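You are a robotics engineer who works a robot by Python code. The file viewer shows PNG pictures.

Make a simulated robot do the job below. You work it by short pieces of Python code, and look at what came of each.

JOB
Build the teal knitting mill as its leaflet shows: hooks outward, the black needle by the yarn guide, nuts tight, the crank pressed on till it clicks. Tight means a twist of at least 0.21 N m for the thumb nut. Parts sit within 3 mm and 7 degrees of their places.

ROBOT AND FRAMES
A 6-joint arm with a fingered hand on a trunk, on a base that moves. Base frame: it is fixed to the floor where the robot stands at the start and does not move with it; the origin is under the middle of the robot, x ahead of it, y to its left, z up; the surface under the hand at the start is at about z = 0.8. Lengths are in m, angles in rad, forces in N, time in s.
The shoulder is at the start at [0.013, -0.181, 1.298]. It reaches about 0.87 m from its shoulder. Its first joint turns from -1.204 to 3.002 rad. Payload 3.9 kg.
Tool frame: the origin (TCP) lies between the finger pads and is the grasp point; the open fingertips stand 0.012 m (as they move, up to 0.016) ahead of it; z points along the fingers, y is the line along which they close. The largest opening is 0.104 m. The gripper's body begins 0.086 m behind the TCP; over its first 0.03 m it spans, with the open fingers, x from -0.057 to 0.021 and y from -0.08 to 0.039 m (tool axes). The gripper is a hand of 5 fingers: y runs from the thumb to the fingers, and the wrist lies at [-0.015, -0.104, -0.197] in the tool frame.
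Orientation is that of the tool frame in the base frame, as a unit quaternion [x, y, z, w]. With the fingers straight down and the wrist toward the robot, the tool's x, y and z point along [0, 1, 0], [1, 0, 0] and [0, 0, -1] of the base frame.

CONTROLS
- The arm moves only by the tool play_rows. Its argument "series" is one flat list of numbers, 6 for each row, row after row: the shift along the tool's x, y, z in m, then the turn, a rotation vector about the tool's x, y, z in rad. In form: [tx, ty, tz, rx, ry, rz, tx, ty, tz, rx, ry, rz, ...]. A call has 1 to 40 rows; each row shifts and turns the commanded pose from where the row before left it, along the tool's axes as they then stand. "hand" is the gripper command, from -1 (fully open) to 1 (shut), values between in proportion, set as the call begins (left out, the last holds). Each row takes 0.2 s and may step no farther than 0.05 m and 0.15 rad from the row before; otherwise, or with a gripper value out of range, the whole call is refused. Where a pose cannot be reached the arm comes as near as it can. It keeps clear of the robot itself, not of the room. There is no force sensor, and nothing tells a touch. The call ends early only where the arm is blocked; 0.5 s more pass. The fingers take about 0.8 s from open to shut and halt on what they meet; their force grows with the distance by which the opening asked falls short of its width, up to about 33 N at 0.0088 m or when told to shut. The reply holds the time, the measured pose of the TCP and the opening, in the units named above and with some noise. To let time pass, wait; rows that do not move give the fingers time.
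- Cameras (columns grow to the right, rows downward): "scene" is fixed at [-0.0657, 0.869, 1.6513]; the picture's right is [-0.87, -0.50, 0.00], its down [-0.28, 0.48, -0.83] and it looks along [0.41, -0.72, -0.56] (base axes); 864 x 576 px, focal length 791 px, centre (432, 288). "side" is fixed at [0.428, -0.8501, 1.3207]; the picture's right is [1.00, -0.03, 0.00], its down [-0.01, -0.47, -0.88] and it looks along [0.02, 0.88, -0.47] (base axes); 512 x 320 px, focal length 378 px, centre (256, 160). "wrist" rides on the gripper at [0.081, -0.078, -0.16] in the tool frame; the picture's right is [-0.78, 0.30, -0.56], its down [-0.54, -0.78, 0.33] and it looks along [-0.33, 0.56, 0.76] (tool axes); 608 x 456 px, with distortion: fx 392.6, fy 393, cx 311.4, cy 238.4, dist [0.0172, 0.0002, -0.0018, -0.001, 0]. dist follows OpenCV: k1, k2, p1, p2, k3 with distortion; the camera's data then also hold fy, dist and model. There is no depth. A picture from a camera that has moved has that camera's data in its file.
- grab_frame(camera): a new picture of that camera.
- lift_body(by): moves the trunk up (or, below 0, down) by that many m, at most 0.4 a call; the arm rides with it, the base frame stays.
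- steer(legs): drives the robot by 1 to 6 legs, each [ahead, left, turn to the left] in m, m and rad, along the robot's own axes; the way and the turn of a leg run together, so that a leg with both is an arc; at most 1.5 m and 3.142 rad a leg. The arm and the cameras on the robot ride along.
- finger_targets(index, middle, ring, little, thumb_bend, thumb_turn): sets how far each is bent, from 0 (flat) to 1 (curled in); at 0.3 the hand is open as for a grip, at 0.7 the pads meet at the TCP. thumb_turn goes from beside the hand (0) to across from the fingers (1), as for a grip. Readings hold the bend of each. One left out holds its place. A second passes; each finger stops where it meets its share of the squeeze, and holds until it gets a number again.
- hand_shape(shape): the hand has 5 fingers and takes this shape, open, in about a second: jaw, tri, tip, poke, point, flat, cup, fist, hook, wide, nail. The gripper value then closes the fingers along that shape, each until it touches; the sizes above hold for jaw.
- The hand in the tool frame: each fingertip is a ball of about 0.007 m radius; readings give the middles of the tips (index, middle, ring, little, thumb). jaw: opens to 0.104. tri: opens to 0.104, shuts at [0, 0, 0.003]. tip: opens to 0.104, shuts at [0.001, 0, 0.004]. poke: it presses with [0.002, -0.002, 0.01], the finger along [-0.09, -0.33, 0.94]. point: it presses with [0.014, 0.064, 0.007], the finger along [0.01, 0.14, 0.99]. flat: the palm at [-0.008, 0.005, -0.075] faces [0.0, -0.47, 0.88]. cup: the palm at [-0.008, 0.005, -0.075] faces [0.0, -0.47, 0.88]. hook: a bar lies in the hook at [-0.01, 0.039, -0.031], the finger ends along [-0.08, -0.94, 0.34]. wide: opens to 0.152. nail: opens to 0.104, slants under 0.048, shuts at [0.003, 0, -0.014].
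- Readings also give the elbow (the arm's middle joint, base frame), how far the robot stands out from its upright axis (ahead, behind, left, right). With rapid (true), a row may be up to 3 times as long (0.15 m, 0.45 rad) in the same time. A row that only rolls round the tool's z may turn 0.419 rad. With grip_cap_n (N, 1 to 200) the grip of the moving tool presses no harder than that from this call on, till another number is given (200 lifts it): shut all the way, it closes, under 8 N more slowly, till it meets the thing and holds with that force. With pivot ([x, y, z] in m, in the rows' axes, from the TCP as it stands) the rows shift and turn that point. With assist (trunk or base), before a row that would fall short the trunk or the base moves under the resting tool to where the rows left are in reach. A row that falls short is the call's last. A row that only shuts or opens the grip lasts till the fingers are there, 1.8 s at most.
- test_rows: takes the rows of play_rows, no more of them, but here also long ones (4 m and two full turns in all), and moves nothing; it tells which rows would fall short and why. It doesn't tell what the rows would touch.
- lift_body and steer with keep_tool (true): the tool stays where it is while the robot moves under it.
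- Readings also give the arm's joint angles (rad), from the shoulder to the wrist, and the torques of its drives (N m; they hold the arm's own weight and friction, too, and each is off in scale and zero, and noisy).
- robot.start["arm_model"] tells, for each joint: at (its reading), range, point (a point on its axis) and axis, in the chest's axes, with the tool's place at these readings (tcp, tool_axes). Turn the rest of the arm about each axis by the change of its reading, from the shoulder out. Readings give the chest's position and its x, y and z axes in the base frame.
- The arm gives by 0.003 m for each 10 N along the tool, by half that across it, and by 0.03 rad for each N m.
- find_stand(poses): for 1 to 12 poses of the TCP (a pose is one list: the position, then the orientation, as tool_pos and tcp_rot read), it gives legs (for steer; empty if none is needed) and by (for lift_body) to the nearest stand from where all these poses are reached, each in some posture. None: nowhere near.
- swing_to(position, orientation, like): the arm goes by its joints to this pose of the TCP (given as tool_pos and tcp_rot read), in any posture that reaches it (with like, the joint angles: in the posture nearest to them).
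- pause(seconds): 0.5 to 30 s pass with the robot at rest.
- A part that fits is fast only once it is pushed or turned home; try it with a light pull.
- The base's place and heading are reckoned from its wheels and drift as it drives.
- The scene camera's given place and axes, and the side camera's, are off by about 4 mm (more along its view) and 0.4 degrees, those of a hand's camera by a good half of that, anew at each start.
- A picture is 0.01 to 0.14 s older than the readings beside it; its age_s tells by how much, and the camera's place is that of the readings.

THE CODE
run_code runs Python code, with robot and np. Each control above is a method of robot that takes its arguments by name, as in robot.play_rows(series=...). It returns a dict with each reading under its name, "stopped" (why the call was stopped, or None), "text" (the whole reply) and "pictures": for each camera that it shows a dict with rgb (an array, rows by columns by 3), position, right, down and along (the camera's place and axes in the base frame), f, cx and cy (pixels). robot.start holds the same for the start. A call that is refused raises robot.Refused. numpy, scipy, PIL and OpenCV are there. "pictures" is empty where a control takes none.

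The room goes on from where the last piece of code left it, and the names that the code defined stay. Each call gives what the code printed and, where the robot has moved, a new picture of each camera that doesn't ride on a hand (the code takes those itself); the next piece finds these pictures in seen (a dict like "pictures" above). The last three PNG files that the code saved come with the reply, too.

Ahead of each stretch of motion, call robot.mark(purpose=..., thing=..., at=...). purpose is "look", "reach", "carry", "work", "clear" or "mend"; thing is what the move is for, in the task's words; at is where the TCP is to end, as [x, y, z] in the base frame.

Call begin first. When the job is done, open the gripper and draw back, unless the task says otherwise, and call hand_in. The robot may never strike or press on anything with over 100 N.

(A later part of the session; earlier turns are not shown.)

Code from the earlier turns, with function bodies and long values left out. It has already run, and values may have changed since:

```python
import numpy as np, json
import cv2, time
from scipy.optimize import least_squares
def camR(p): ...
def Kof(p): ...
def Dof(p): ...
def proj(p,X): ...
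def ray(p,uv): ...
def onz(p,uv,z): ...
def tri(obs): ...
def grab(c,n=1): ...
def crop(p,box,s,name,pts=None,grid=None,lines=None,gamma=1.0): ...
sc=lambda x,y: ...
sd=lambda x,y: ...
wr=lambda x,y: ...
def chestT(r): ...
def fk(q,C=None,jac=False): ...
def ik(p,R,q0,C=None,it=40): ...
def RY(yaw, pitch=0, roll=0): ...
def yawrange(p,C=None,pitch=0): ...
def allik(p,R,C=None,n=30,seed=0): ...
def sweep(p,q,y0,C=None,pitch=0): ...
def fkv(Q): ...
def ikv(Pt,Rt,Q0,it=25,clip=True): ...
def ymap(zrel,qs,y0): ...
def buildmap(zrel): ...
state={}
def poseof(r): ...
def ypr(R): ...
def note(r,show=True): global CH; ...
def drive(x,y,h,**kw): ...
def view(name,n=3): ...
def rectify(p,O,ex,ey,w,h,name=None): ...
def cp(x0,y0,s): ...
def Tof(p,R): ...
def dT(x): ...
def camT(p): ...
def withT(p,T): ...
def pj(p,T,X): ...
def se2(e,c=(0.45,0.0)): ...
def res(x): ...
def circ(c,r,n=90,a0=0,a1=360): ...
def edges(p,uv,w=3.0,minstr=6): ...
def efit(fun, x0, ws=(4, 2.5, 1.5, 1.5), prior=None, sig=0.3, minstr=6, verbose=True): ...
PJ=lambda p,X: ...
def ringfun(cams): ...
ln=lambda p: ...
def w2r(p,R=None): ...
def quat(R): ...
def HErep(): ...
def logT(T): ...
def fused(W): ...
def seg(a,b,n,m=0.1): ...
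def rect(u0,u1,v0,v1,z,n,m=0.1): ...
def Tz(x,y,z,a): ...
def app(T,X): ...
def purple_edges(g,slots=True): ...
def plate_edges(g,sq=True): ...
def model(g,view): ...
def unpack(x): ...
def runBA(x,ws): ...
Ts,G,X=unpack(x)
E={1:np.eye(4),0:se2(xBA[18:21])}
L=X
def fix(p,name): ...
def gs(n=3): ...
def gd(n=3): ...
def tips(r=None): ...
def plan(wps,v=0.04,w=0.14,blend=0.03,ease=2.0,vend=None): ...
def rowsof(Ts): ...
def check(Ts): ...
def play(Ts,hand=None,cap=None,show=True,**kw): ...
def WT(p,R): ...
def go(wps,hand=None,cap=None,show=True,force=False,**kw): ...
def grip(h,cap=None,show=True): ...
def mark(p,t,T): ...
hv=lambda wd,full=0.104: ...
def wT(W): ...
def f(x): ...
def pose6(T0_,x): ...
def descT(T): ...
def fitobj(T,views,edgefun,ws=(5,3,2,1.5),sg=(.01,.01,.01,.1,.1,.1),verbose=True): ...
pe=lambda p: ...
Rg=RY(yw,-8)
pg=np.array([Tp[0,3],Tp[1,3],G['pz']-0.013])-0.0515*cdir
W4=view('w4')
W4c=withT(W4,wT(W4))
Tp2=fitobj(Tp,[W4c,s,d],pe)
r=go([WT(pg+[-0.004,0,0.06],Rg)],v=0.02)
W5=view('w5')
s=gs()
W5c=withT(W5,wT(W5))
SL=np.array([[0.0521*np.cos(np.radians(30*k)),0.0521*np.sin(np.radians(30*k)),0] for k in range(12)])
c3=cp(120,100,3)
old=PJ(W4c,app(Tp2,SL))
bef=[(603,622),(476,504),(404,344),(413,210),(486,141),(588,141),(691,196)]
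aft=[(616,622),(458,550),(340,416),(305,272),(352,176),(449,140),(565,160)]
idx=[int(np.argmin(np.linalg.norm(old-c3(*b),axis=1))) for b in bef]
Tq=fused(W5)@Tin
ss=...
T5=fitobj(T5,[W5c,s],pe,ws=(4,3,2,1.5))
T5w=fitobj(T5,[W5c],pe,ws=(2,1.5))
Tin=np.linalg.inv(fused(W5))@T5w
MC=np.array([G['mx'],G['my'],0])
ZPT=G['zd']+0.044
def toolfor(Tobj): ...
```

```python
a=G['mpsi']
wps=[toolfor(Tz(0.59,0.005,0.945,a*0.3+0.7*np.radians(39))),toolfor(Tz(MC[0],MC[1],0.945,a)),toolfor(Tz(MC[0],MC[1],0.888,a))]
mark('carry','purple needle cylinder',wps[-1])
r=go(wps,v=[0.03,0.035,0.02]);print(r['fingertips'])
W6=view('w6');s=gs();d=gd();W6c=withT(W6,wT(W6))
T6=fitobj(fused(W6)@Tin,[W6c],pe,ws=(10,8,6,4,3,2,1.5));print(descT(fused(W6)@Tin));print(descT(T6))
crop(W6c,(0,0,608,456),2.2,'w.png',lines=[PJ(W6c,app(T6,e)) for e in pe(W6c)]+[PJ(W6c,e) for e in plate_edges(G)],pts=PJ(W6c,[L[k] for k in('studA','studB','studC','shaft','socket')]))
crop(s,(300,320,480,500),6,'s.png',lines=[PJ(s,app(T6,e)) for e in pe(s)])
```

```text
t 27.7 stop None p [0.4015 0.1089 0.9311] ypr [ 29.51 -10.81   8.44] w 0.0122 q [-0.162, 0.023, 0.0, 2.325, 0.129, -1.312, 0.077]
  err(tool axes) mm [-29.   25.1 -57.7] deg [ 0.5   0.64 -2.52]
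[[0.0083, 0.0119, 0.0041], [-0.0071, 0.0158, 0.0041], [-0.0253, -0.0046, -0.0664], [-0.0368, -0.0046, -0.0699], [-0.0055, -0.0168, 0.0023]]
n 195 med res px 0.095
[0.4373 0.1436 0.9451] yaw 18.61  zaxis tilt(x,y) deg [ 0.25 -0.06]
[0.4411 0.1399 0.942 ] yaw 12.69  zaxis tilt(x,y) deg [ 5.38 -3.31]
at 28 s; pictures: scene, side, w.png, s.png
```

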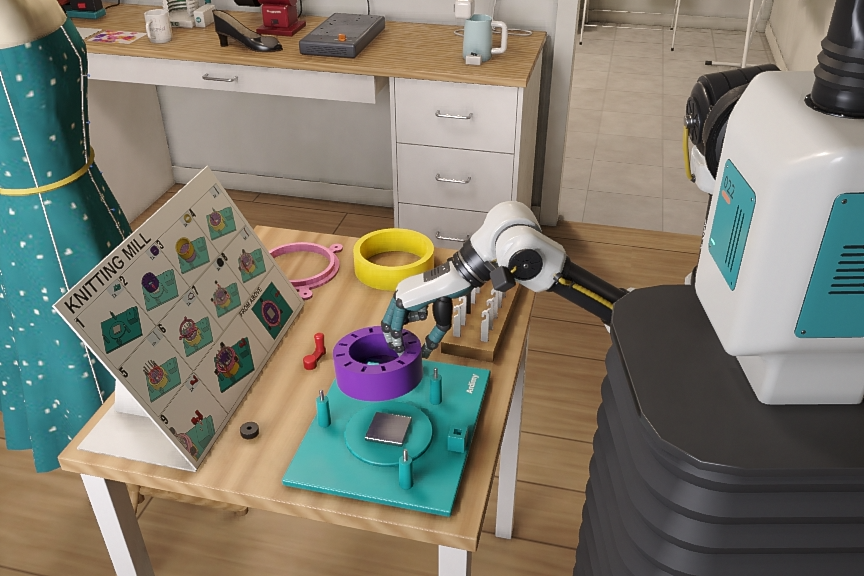

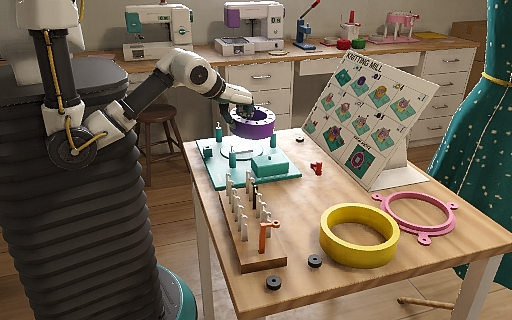

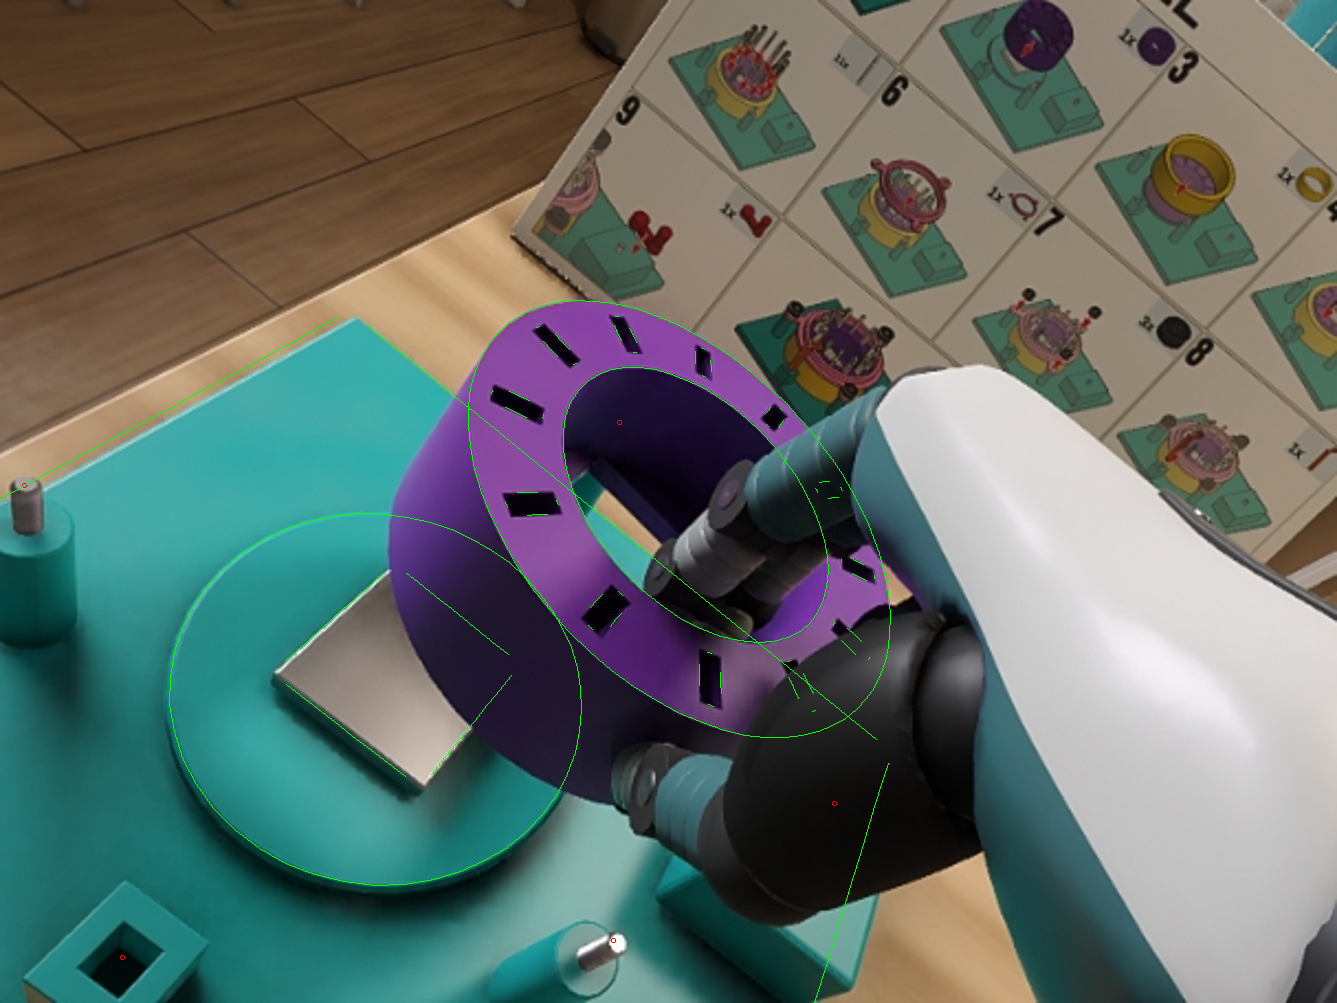

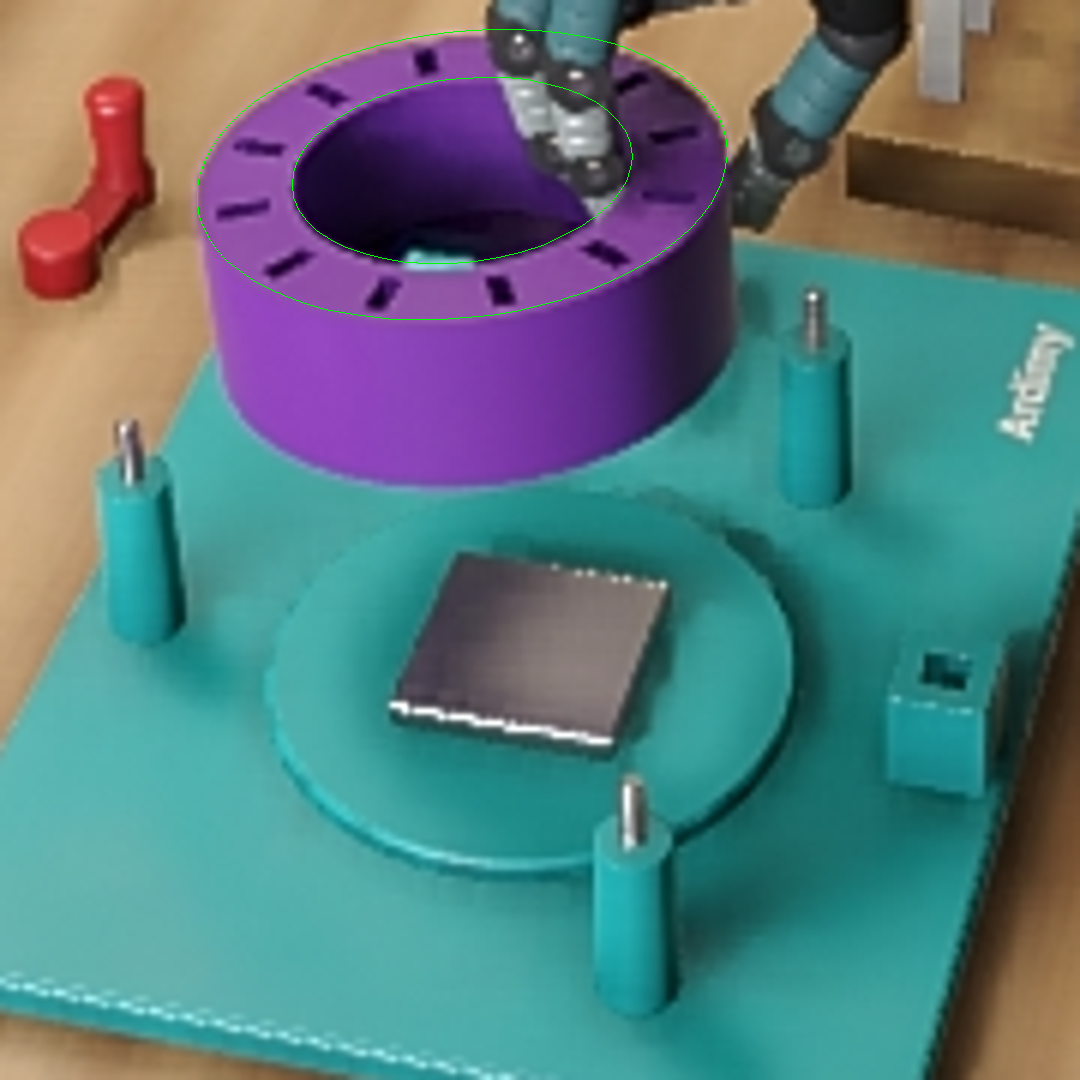

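```python
print(r['text'])
state['cmd']=Tof(*poseof(r))
Tin=np.linalg.inv(fused(W6))@T6
def test(Ts):
    t=robot.test_rows(series=[float(v) for v in rowsof(Ts).ravel()]);return t
for add in(0,90):
    a=G['mpsi']+np.radians(add)
    wps=[toolfor(Tz(MC[0],MC[1],0.94,a)),toolfor(Tz(MC[0],MC[1],0.862,a))]
    Ts_=plan(wps,v=[0.035,0.025]);print(add,check(Ts_),len(Ts_),ypr(wps[-1][:3,:3]));t=test(Ts_);print(t)
```

```text
time: 27.7
tool_pos: [0.4015, 0.1089, 0.9311]
tcp_rot: [0.494, 0.861, 0.118, -0.016]
gripper_width: 0.0122
shape: tri
bend: [0.67, 0.63, 1.0, 1.0, 0.62, 1.0]
fingertips: [[0.0083, 0.0119, 0.0041], [-0.0071, 0.0158, 0.0041], [-0.0253, -0.0046, -0.0664], [-0.0368, -0.0046, -0.0699], [-0.0055, -0.0168, 0.0023]]
joint angles: [-0.162, 0.023, 0.0, 2.325, 0.129, -1.312, 0.077]
joint torques: [8.05, 0.0, -0.34, 7.79, -0.77, 1.12, 0.09]
elbow: [0.0364, -0.0815, 0.9653]
out of reach, approached as far as the arm can: row 10 (row 10: the arm would meet the robot's body; short by 0.004 m and 0.0 rad)
joints allow a turn about the tool's z of: [0.0, -1.92]
trunk travel left (down, up): [-0.4, 0.057]
robot x, y, heading: [-0.0468, 0.0872, 0.521]
stands out: [0.448, 0.321, 0.284, 0.286]
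chest position: [-0.0681, 0.073, 1.2982]
chest axes: [[0.8676, 0.4971, -0.0099], [-0.4971, 0.8677, 0.0023], [0.0097, 0.0029, 0.9999]]
0 (np.float64(0.0001), np.float64(0.18), np.float64(0.13), array([-0.3 , -0.19,  0.  ,  2.14,  0.03, -0.97, -0.21])) 7 [ 34.17 -13.74   2.77]
{'stopped': None, 'text': "would fall short: row 1, 2, 3, 4, 5, 6, 7 (row 1: the arm would meet the robot's body; short by 0.008 m and 0.017 rad; another posture of the arm reaches the last pose; with assist the robot looks for a place from which the rows are in reach)\nfingertips at the last pose, as now bent (base frame): [[0.379, 0.146, 0.849], [0.391, 0.137, 0.849], [0.374, 0.099, 0.912], [0.379, 0.088, 0.915], [0.364, 0.119, 0.843]]", 'would fall short': "row 1, 2, 3, 4, 5, 6, 7 (row 1: the arm would meet the robot's body; short by 0.008 m and 0.017 rad; another posture of the arm reaches the last pose; with assist the robot looks for a place from which the rows are in reach)", 'fingertips at the last pose, as now bent (base frame)': [[0.379, 0.146, 0.849], [0.391, 0.137, 0.849], [0.374, 0.099, 0.912], [0.379, 0.088, 0.915], [0.364, 0.119, 0.843]], 'pictures': {}}
90 (np.float64(0.0001), np.float64(0.09), np.float64(0.18), array([ 0.45,  0.31,  0.  ,  1.34,  1.21, -1.86, -1.46])) 17 [124.17 -13.74   2.77]
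{'stopped': None, 'text': 'every row is in reach\nfingertips at the last pose, as now bent (base frame): [[0.431, 0.136, 0.849], [0.441, 0.148, 0.849], [0.478, 0.131, 0.912], [0.489, 0.136, 0.915], [0.458, 0.121, 0.844]]', 'every row is in reach': '', 'fingertips at the last pose, as now bent (base frame)': [[0.431, 0.136, 0.849], [0.441, 0.148, 0.849], [0.478, 0.131, 0.912], [0.489, 0.136, 0.915], [0.458, 0.121, 0.844]], 'pictures': {}}
at 28 s; pictures: scene, side
```

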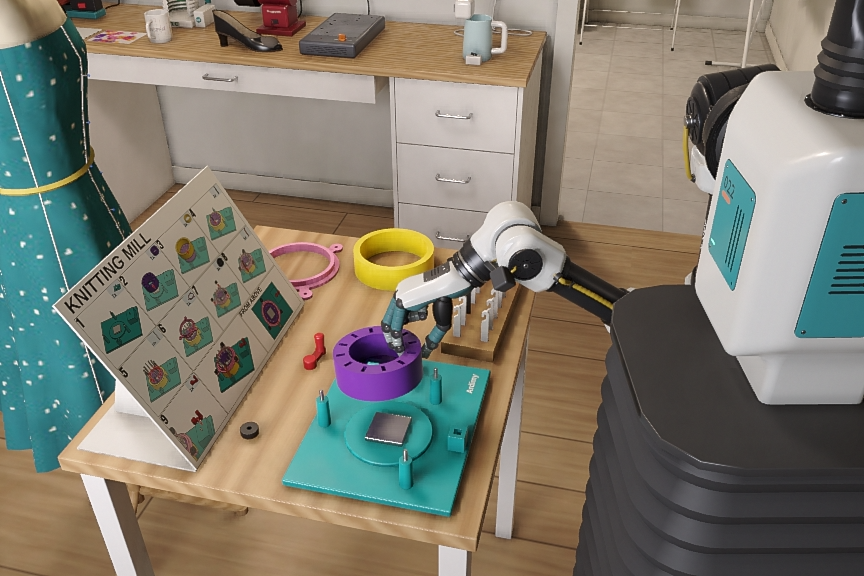

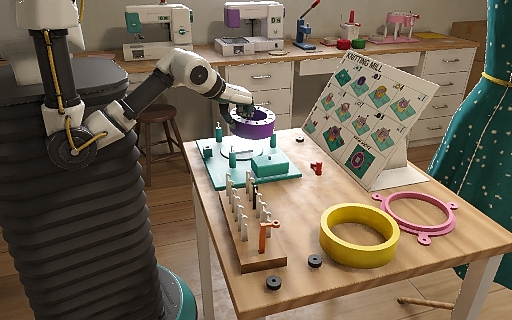

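```python
def play(Ts,hand=None,cap=None,show=True,**kw):
    for i in range(0,len(Ts),40):
        ch=Ts[i:i+40];rows=rowsof(ch);a=dict(series=[float(v) for v in rows.ravel()],**kw)
        if hand is not None and i==0:a['hand']=float(hand)
        if cap is not None and i==0:a['grip_cap_n']=cap
        r=note(robot.play_rows(**a),show);state['cmd']=ch[-1]
        if r['stopped'] or 'out of reach' in r['text']:
            print('STOPPED',r['text']);state['cmd']=Tof(*poseof(r));raise Exception('stopped')
    e=logT(np.linalg.inv(state['cmd'])@Tof(*poseof(r)))
    if show:print('  err(tool axes) mm',(e[:3]*1000).round(1),'deg',np.degrees(e[3:]).round(2))
    return r
def ok(Ts):
    Ts=Ts if len(Ts)<=40 else [Ts[int(i)] for i in np.linspace(0,len(Ts)-1,40)]
    t=test(Ts);return t.get('would fall short')
def go(wps,hand=None,cap=None,show=True,rest=0,**kw):
    Ts=plan(wps,**kw);bad=ok(Ts)
    if bad: raise Exception('unreachable: '+bad)
    return play(Ts+[Ts[-1]]*rest,hand,cap,show)
a=G['mpsi']+np.pi/2
wps=[toolfor(Tz(MC[0],MC[1],0.938,a-0.15)),toolfor(Tz(MC[0],MC[1],0.893,a))]
mark('carry','purple needle cylinder',wps[-1])
r=go(wps,v=[0.035,0.018],rest=1);print(r['fingertips'])
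W7=view('w7');s=gs();d=gd();W7c=withT(W7,wT(W7))
T7=fitobj(fused(W7)@Tin,[W7c],pe,ws=(10,8,6,4,3,2,1.5));print(descT(fused(W7)@Tin));print(descT(T7))
crop(W7c,(0,0,608,456),2.2,'w.png',lines=[PJ(W7c,app(T7,e)) for e in pe(W7c)]+[PJ(W7c,e) for e in plate_edges(G)],pts=PJ(W7c,[L[k] for k in('studA','studB','studC','shaft','socket')]))
crop(s,(300,320,480,500),6,'s.png',lines=[PJ(s,app(T7,e)) for e in pe(s)])
```

```text
t 32.3 stop None p [0.4445 0.1311 0.8807] ypr [123.92 -13.35   2.43] w 0.0115 q [0.438, 0.34, 0.0, 1.463, 1.257, -1.895, -1.354]
  err(tool axes) mm [-0.6 -1.9 -0.4] deg [ 0.38 -0.4   0.25]
[[0.0117, 0.0108, 0.0039], [-0.0055, 0.0164, 0.004], [-0.0253, -0.0046, -0.0664], [-0.0368, -0.0046, -0.0699], [-0.0008, -0.0183, 0.0032]]
n 114 med res px 0.434
[0.4104 0.1677 0.8934] yaw 105.67  zaxis tilt(x,y) deg [-0.46  0.14]
[0.408  0.1646 0.8946] yaw 108.02  zaxis tilt(x,y) deg [2.07 0.78]
at 32 s; pictures: scene, side, w.png, s.png
```

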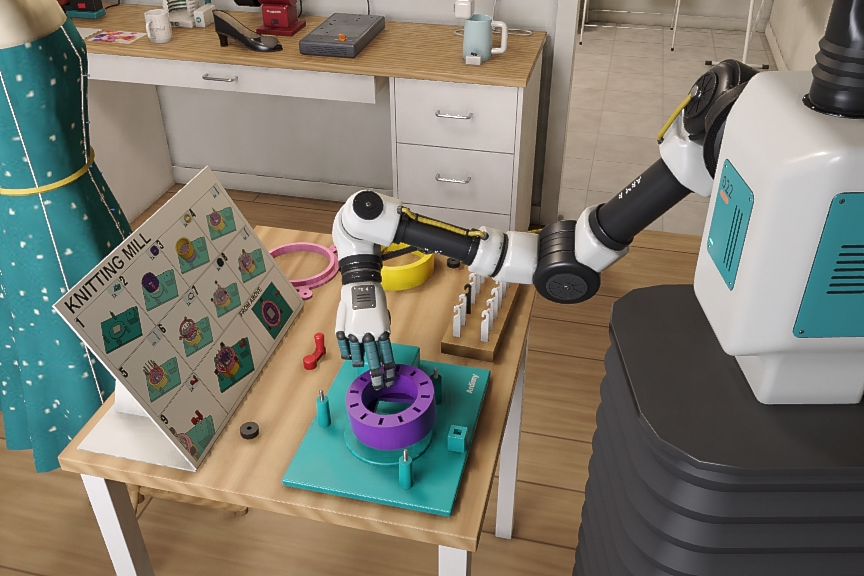

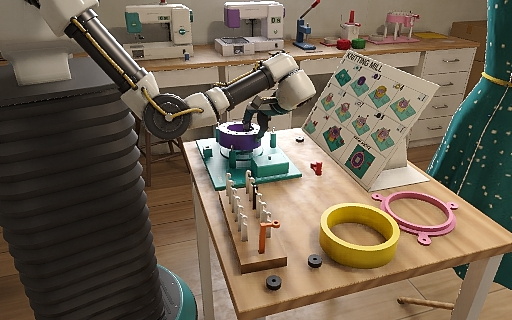

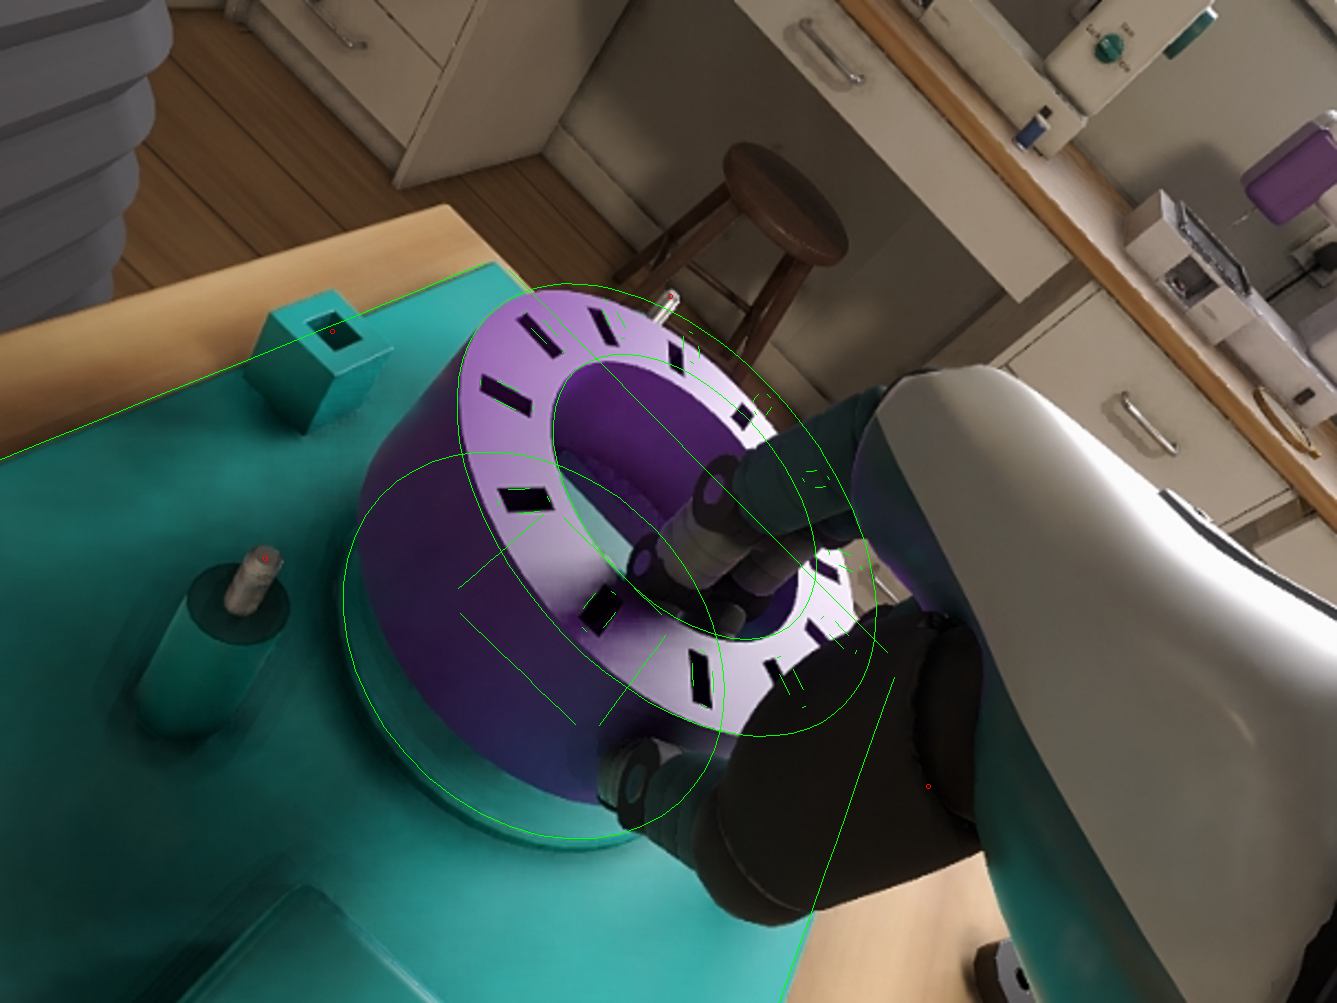

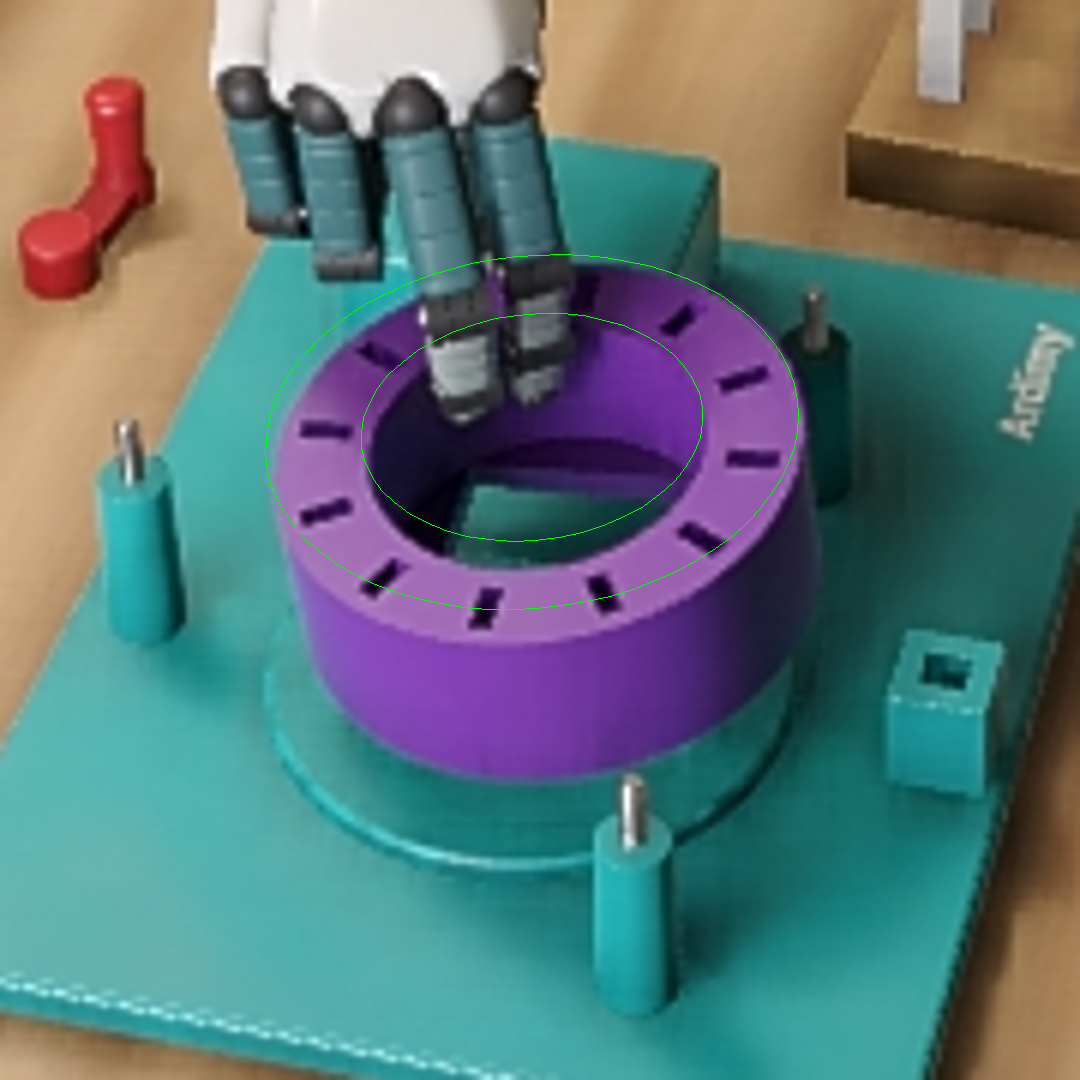

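```python
def slotblobs(p,near=None,rad=40):
    img=p['rgb'].astype(np.float32);g=img.max(2);k=21 if p['name'][0]=='w' else 7
    cl=cv2.morphologyEx(g,cv2.MORPH_CLOSE,cv2.getStructuringElement(cv2.MORPH_ELLIPSE,(k,k)))
    m=(g<0.6*cl).astype(np.uint8);n,lab,st,cen=cv2.connectedComponentsWithStats(m);out=[]
    for i in range(1,n):
        if not ((25 if k>10 else 5)<st[i,4]<(900 if k>10 else 40)):continue
        if near is not None and np.linalg.norm(near-cen[i],axis=1).min()>rad:continue
        mi=(lab==i).astype(np.uint8);ring=cv2.dilate(mi,np.ones((5,5)))-cv2.dilate(mi,np.ones((3,3)));c=img[ring>0]
        if np.mean((c[:,2]>c[:,1]*1.03)&(c[:,0]>c[:,1]*1.0))>0.9: out.append(cen[i])
    return np.array(out).reshape(-1,2)
def fitpurple(T,views,verbose=True):
    B=[slotblobs(p,PJ(p,app(T,SL)),40 if p['name'][0]=='w' else 12) for p in views]
    def rs(x):
        o=[x/np.array([.02]*3+[.3]*3)]
        for p,b in zip(views,B):
            if len(b):
                uv=PJ(p,app(pose6(T,x),SL));j=np.linalg.norm(b[:,None]-uv[None],axis=2).argmin(1);o.append((uv[j]-b).ravel())
        return np.concatenate(o)
    x=least_squares(rs,np.zeros(6),x_scale=0.001,loss='soft_l1').x
    if verbose:print('blobs',[len(b) for b in B],np.abs(rs(x)[6:]).max().round(1))
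    return fitobj(pose6(T,x),views,pe,ws=(3,2,1.5),verbose=verbose)
T7=fitpurple(fused(W7)@Tin,[W7c]);print(descT(T7))
T7b=fitpurple(T7,[W7c,s]);print(descT(T7b))
T7s=fitpurple(T7,[s]);print(descT(T7s))
crop(W7c,(100,100,420,400),4,'w.png',lines=[PJ(W7c,app(T7,e)) for e in pe(W7c)]+[PJ(W7c,e) for e in plate_edges(G)],pts=PJ(W7c,[L[k] for k in('studA','studB','studC','shaft','socket')]))
crop(s,(300,320,480,500),6,'s.png',lines=[PJ(s,app(T7,e)) for e in pe(s)]+[PJ(s,e) for e in plate_edges(G)])
print(app(np.linalg.inv(T7),tips()).round(4))
```

```text
blobs [8] 3.4
n 199 med res px 0.08
[0.4071 0.1651 0.8906] yaw 108.96  zaxis tilt(x,y) deg [2.87 5.38]
blobs [8, 10] 9.5
n 309 med res px 0.168
[0.4069 0.1655 0.8902] yaw 108.98  zaxis tilt(x,y) deg [2.92 5.27]
blobs [10] 9.1
n 118 med res px 0.139
[0.4039 0.1688 0.8932] yaw 109.68  zaxis tilt(x,y) deg [3.32 5.16]
[[-0.0356 -0.0109 -0.0125]
 [-0.0258 -0.0259 -0.0101]
 [-0.0596 -0.0526  0.0526]
 [-0.0575 -0.0637  0.0566]
 [-0.0592 -0.0309 -0.0193]]
at 32 s; pictures: w.png, s.png
```

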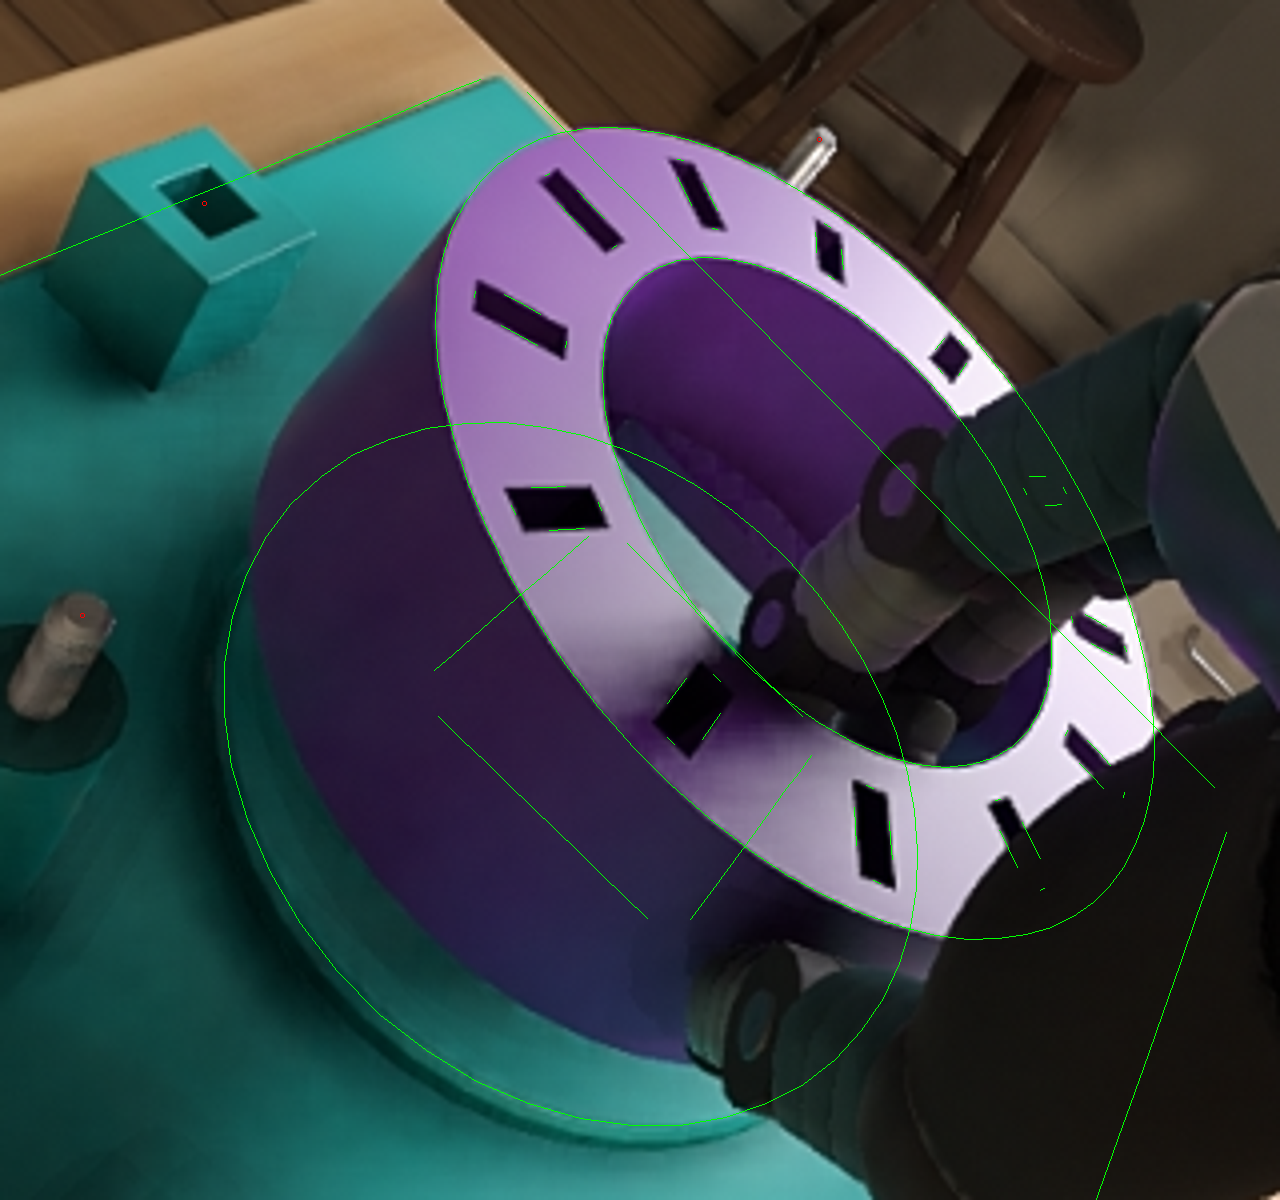

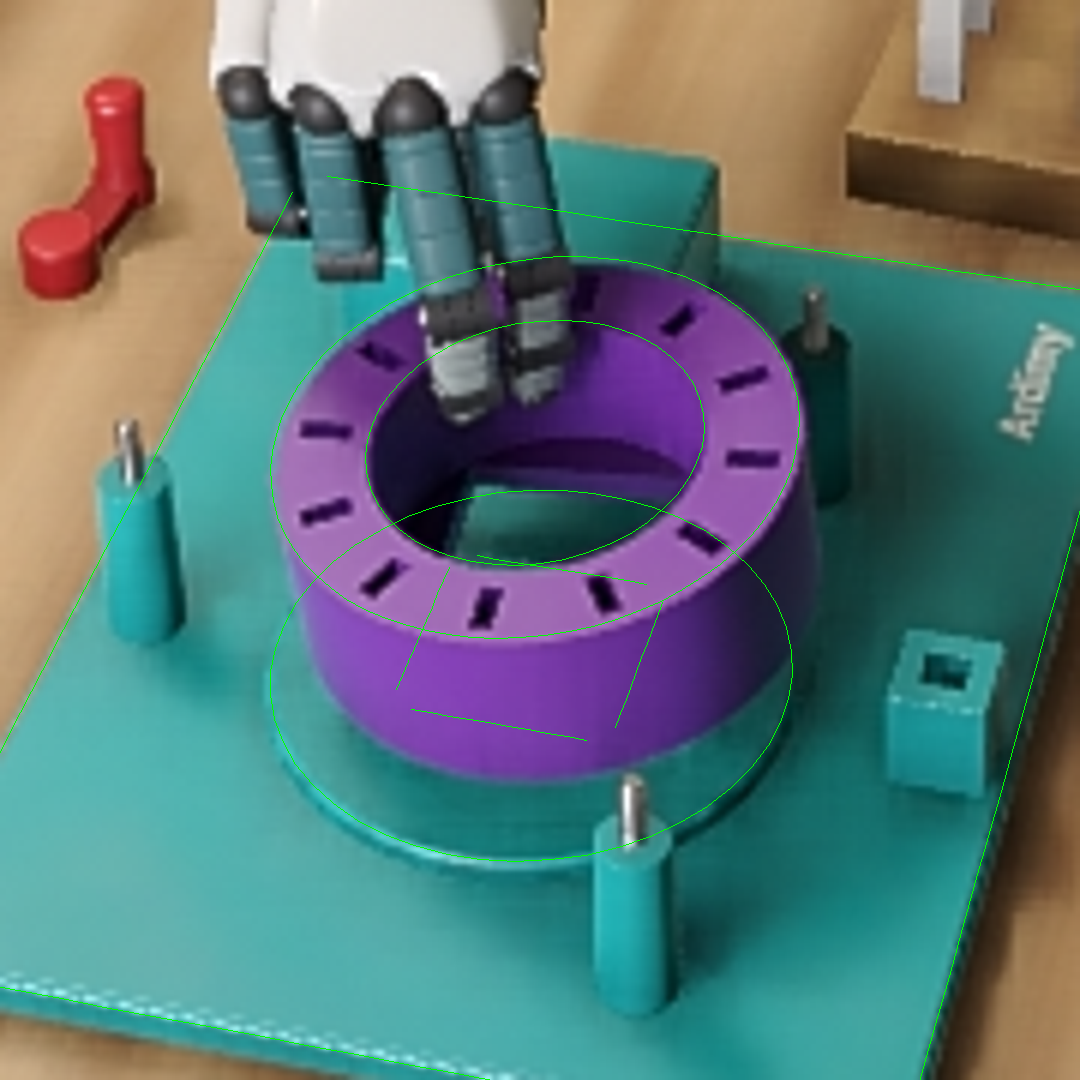

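```python
def relcmd(Tnow,Ttgt):
    Ei=np.linalg.inv(E[state['stand']]);return Ei@Ttgt@np.linalg.inv(Tnow)@E[state['stand']]@state['cmd']
Tt=Tz(MC[0],MC[1],0.874,a);T7=T7b
Tin=np.linalg.inv(fused(W7))@T7
c=relcmd(T7,Tt);mark('carry','purple needle cylinder',c)
r=go([c],v=0.01,w=0.06,ease=1.5,rest=1);print(r['fingertips'])
W8=view('w8');s=gs();W8c=withT(W8,wT(W8))
T8=fitpurple(fused(W8)@Tin,[W8c]);print(descT(T8))
T8b=fitpurple(T8,[W8c,s]);print(descT(T8b),MC)
crop(W8c,(0,80,420,430),3.2,'w.png',lines=[PJ(W8c,app(T8,e)) for e in pe(W8c)]+[PJ(W8c,e) for e in plate_edges(G)],pts=PJ(W8c,[L[k] for k in('studA','studB','studC','shaft','socket')]))
crop(s,(320,350,460,480),7,'s.png',lines=[PJ(s,app(T8,e)) for e in pe(s)]+[PJ(s,e) for e in plate_edges(G)])
```

```text
t 33.5 stop None p [0.445  0.1319 0.8618] ypr [122.4  -16.26  -2.59] w 0.0115 q [0.368, 0.372, 0.0, 1.482, 1.314, -1.761, -1.424]
  err(tool axes) mm [ 0.3 -3.3  0.7] deg [0.15 0.17 0.32]
[[0.0119, 0.0124, 0.0038], [-0.0069, 0.0151, 0.0038], [-0.0253, -0.0046, -0.0664], [-0.0368, -0.0046, -0.0699], [0.0014, -0.0182, 0.0031]]
blobs [8] 5.8
n 192 med res px 0.09
[0.4112 0.1693 0.8739] yaw 102.67  zaxis tilt(x,y) deg [1.92 0.68]
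blobs [8, 10] 5.6
n 296 med res px 0.167
[0.4111 0.1696 0.8736] yaw 102.68  zaxis tilt(x,y) deg [1.96 0.62] [0.40877742 0.16860006 0.        ]
at 34 s; pictures: scene, side, w.png, s.png
```

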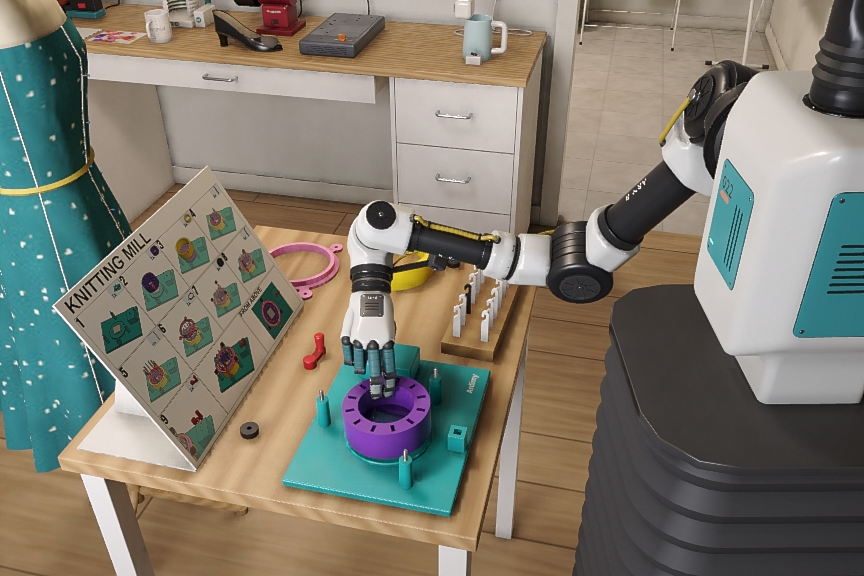

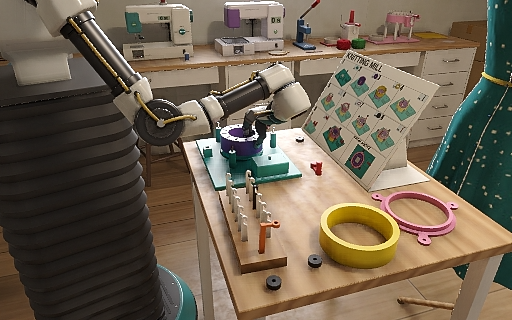

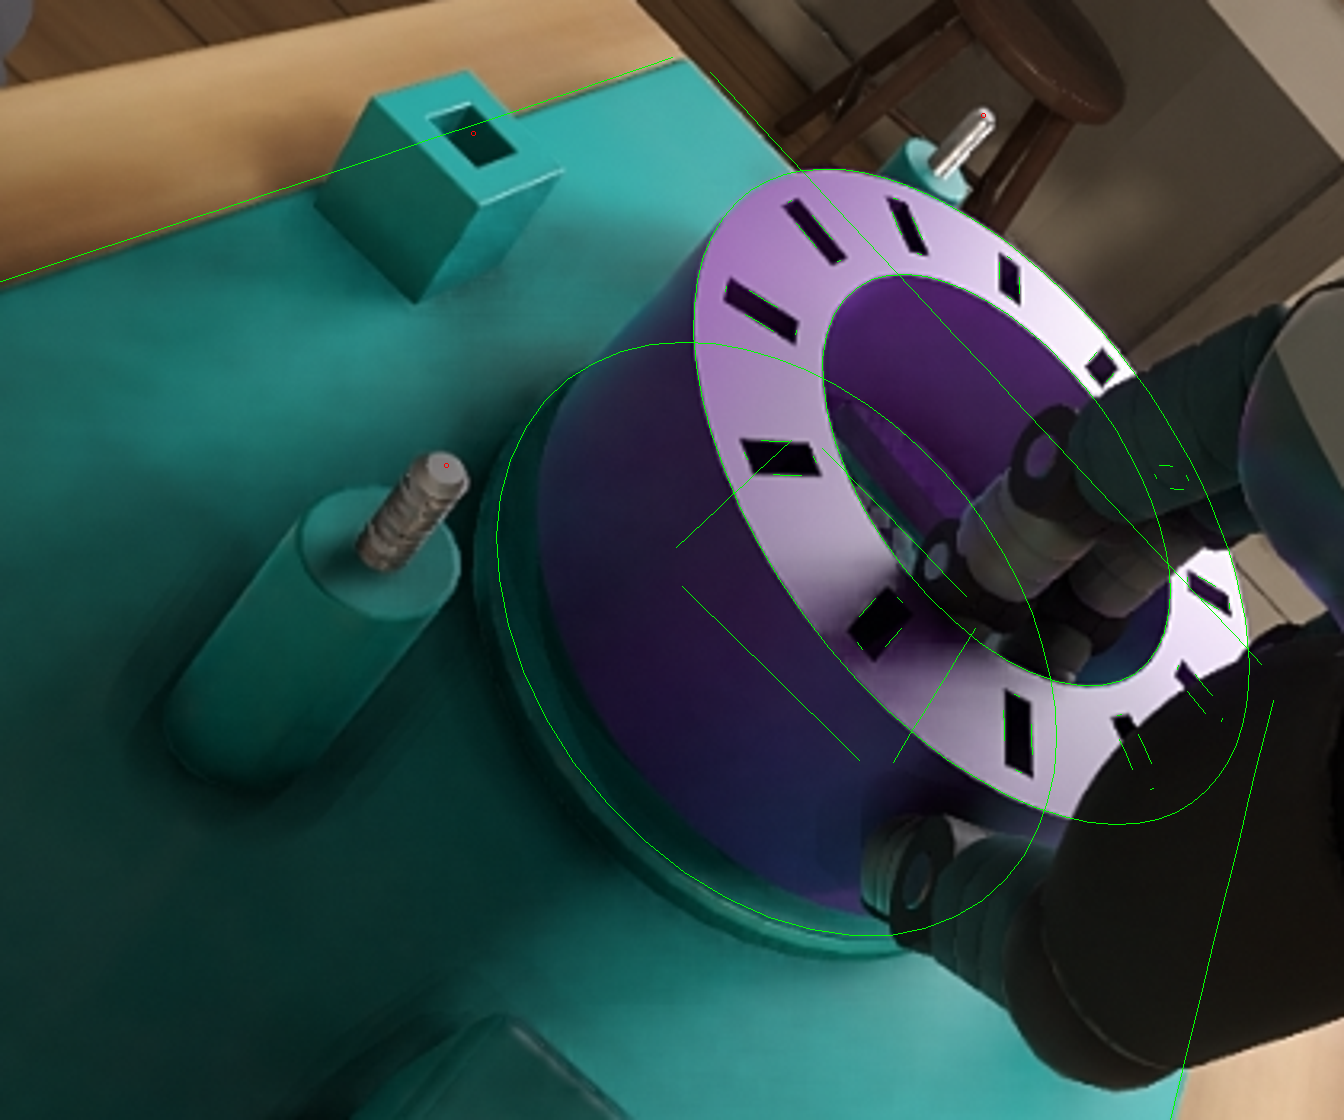

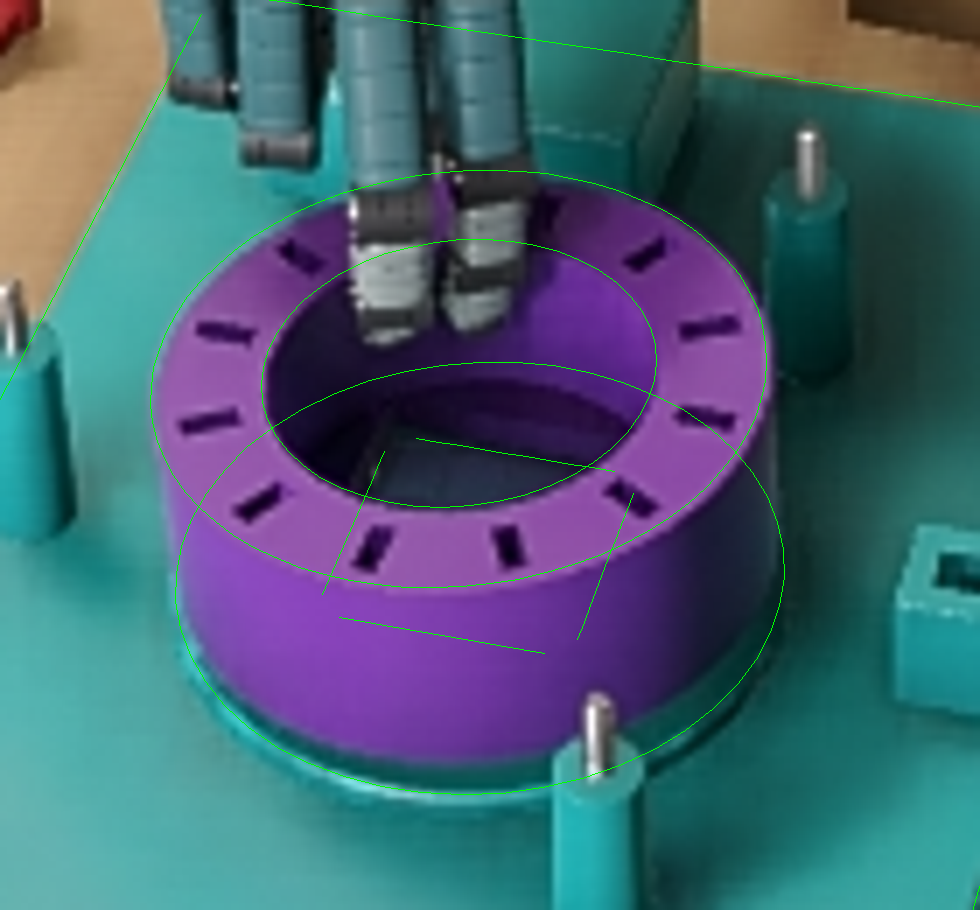

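```python
Tn=T8b.copy();Tn[:2,3]+=[-0.0002,0.0003]
Tin=np.linalg.inv(fused(W8))@T8
c1=relcmd(Tn,Tz(MC[0],MC[1],0.8725,a));c2=relcmd(Tn,Tz(MC[0],MC[1],0.8635,a));mark('carry','purple needle cylinder',c2)
r=go([c1,c2],v=[0.004,0.004],w=0.05,ease=1.0,rest=1);print(r['fingertips'])
W9=view('w9');s=gs();W9c=withT(W9,wT(W9))
T9=fitpurple(fused(W9)@Tin,[W9c]);print(descT(T9))
T9b=fitpurple(T9,[W9c,s]);print(descT(T9b),MC,ZPT)
crop(W9c,(0,80,420,430),3.2,'w.png',lines=[PJ(W9c,app(T9,e)) for e in pe(W9c)],pts=PJ(W9c,[L[k] for k in('studA','studB','studC','shaft','socket')]))
crop(s,(320,350,460,480),7,'s.png',lines=[PJ(s,app(T9,e)) for e in pe(s)])
```

```text
t 35.1 stop None p [0.4463 0.1328 0.8591] ypr [126.38 -15.74  -5.2 ] w 0.0128 q [0.382, 0.36, 0.0, 1.457, 1.297, -1.782, -1.506]
  err(tool axes) mm [-1.  -2.  -5.8] deg [ 0.12 -0.34  0.17]
[[0.0073, 0.0135, 0.0034], [-0.0095, 0.0101, 0.0026], [-0.0253, -0.0046, -0.0664], [-0.0368, -0.0046, -0.0699], [0.0086, -0.0182, 0.0025]]
blobs [6] 28.0
n 50 med res px 0.339
[0.404  0.1867 0.8586] yaw 104.95  zaxis tilt(x,y) deg [7.2  5.07]
blobs [6, 4] 24.9
n 98 med res px 0.512
[0.4037 0.1934 0.8565] yaw 104.81  zaxis tilt(x,y) deg [2.39 2.42] [0.40877742 0.16860006 0.        ] 0.8622970287971857
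at 35 s; pictures: scene, side, w.png, s.png
```

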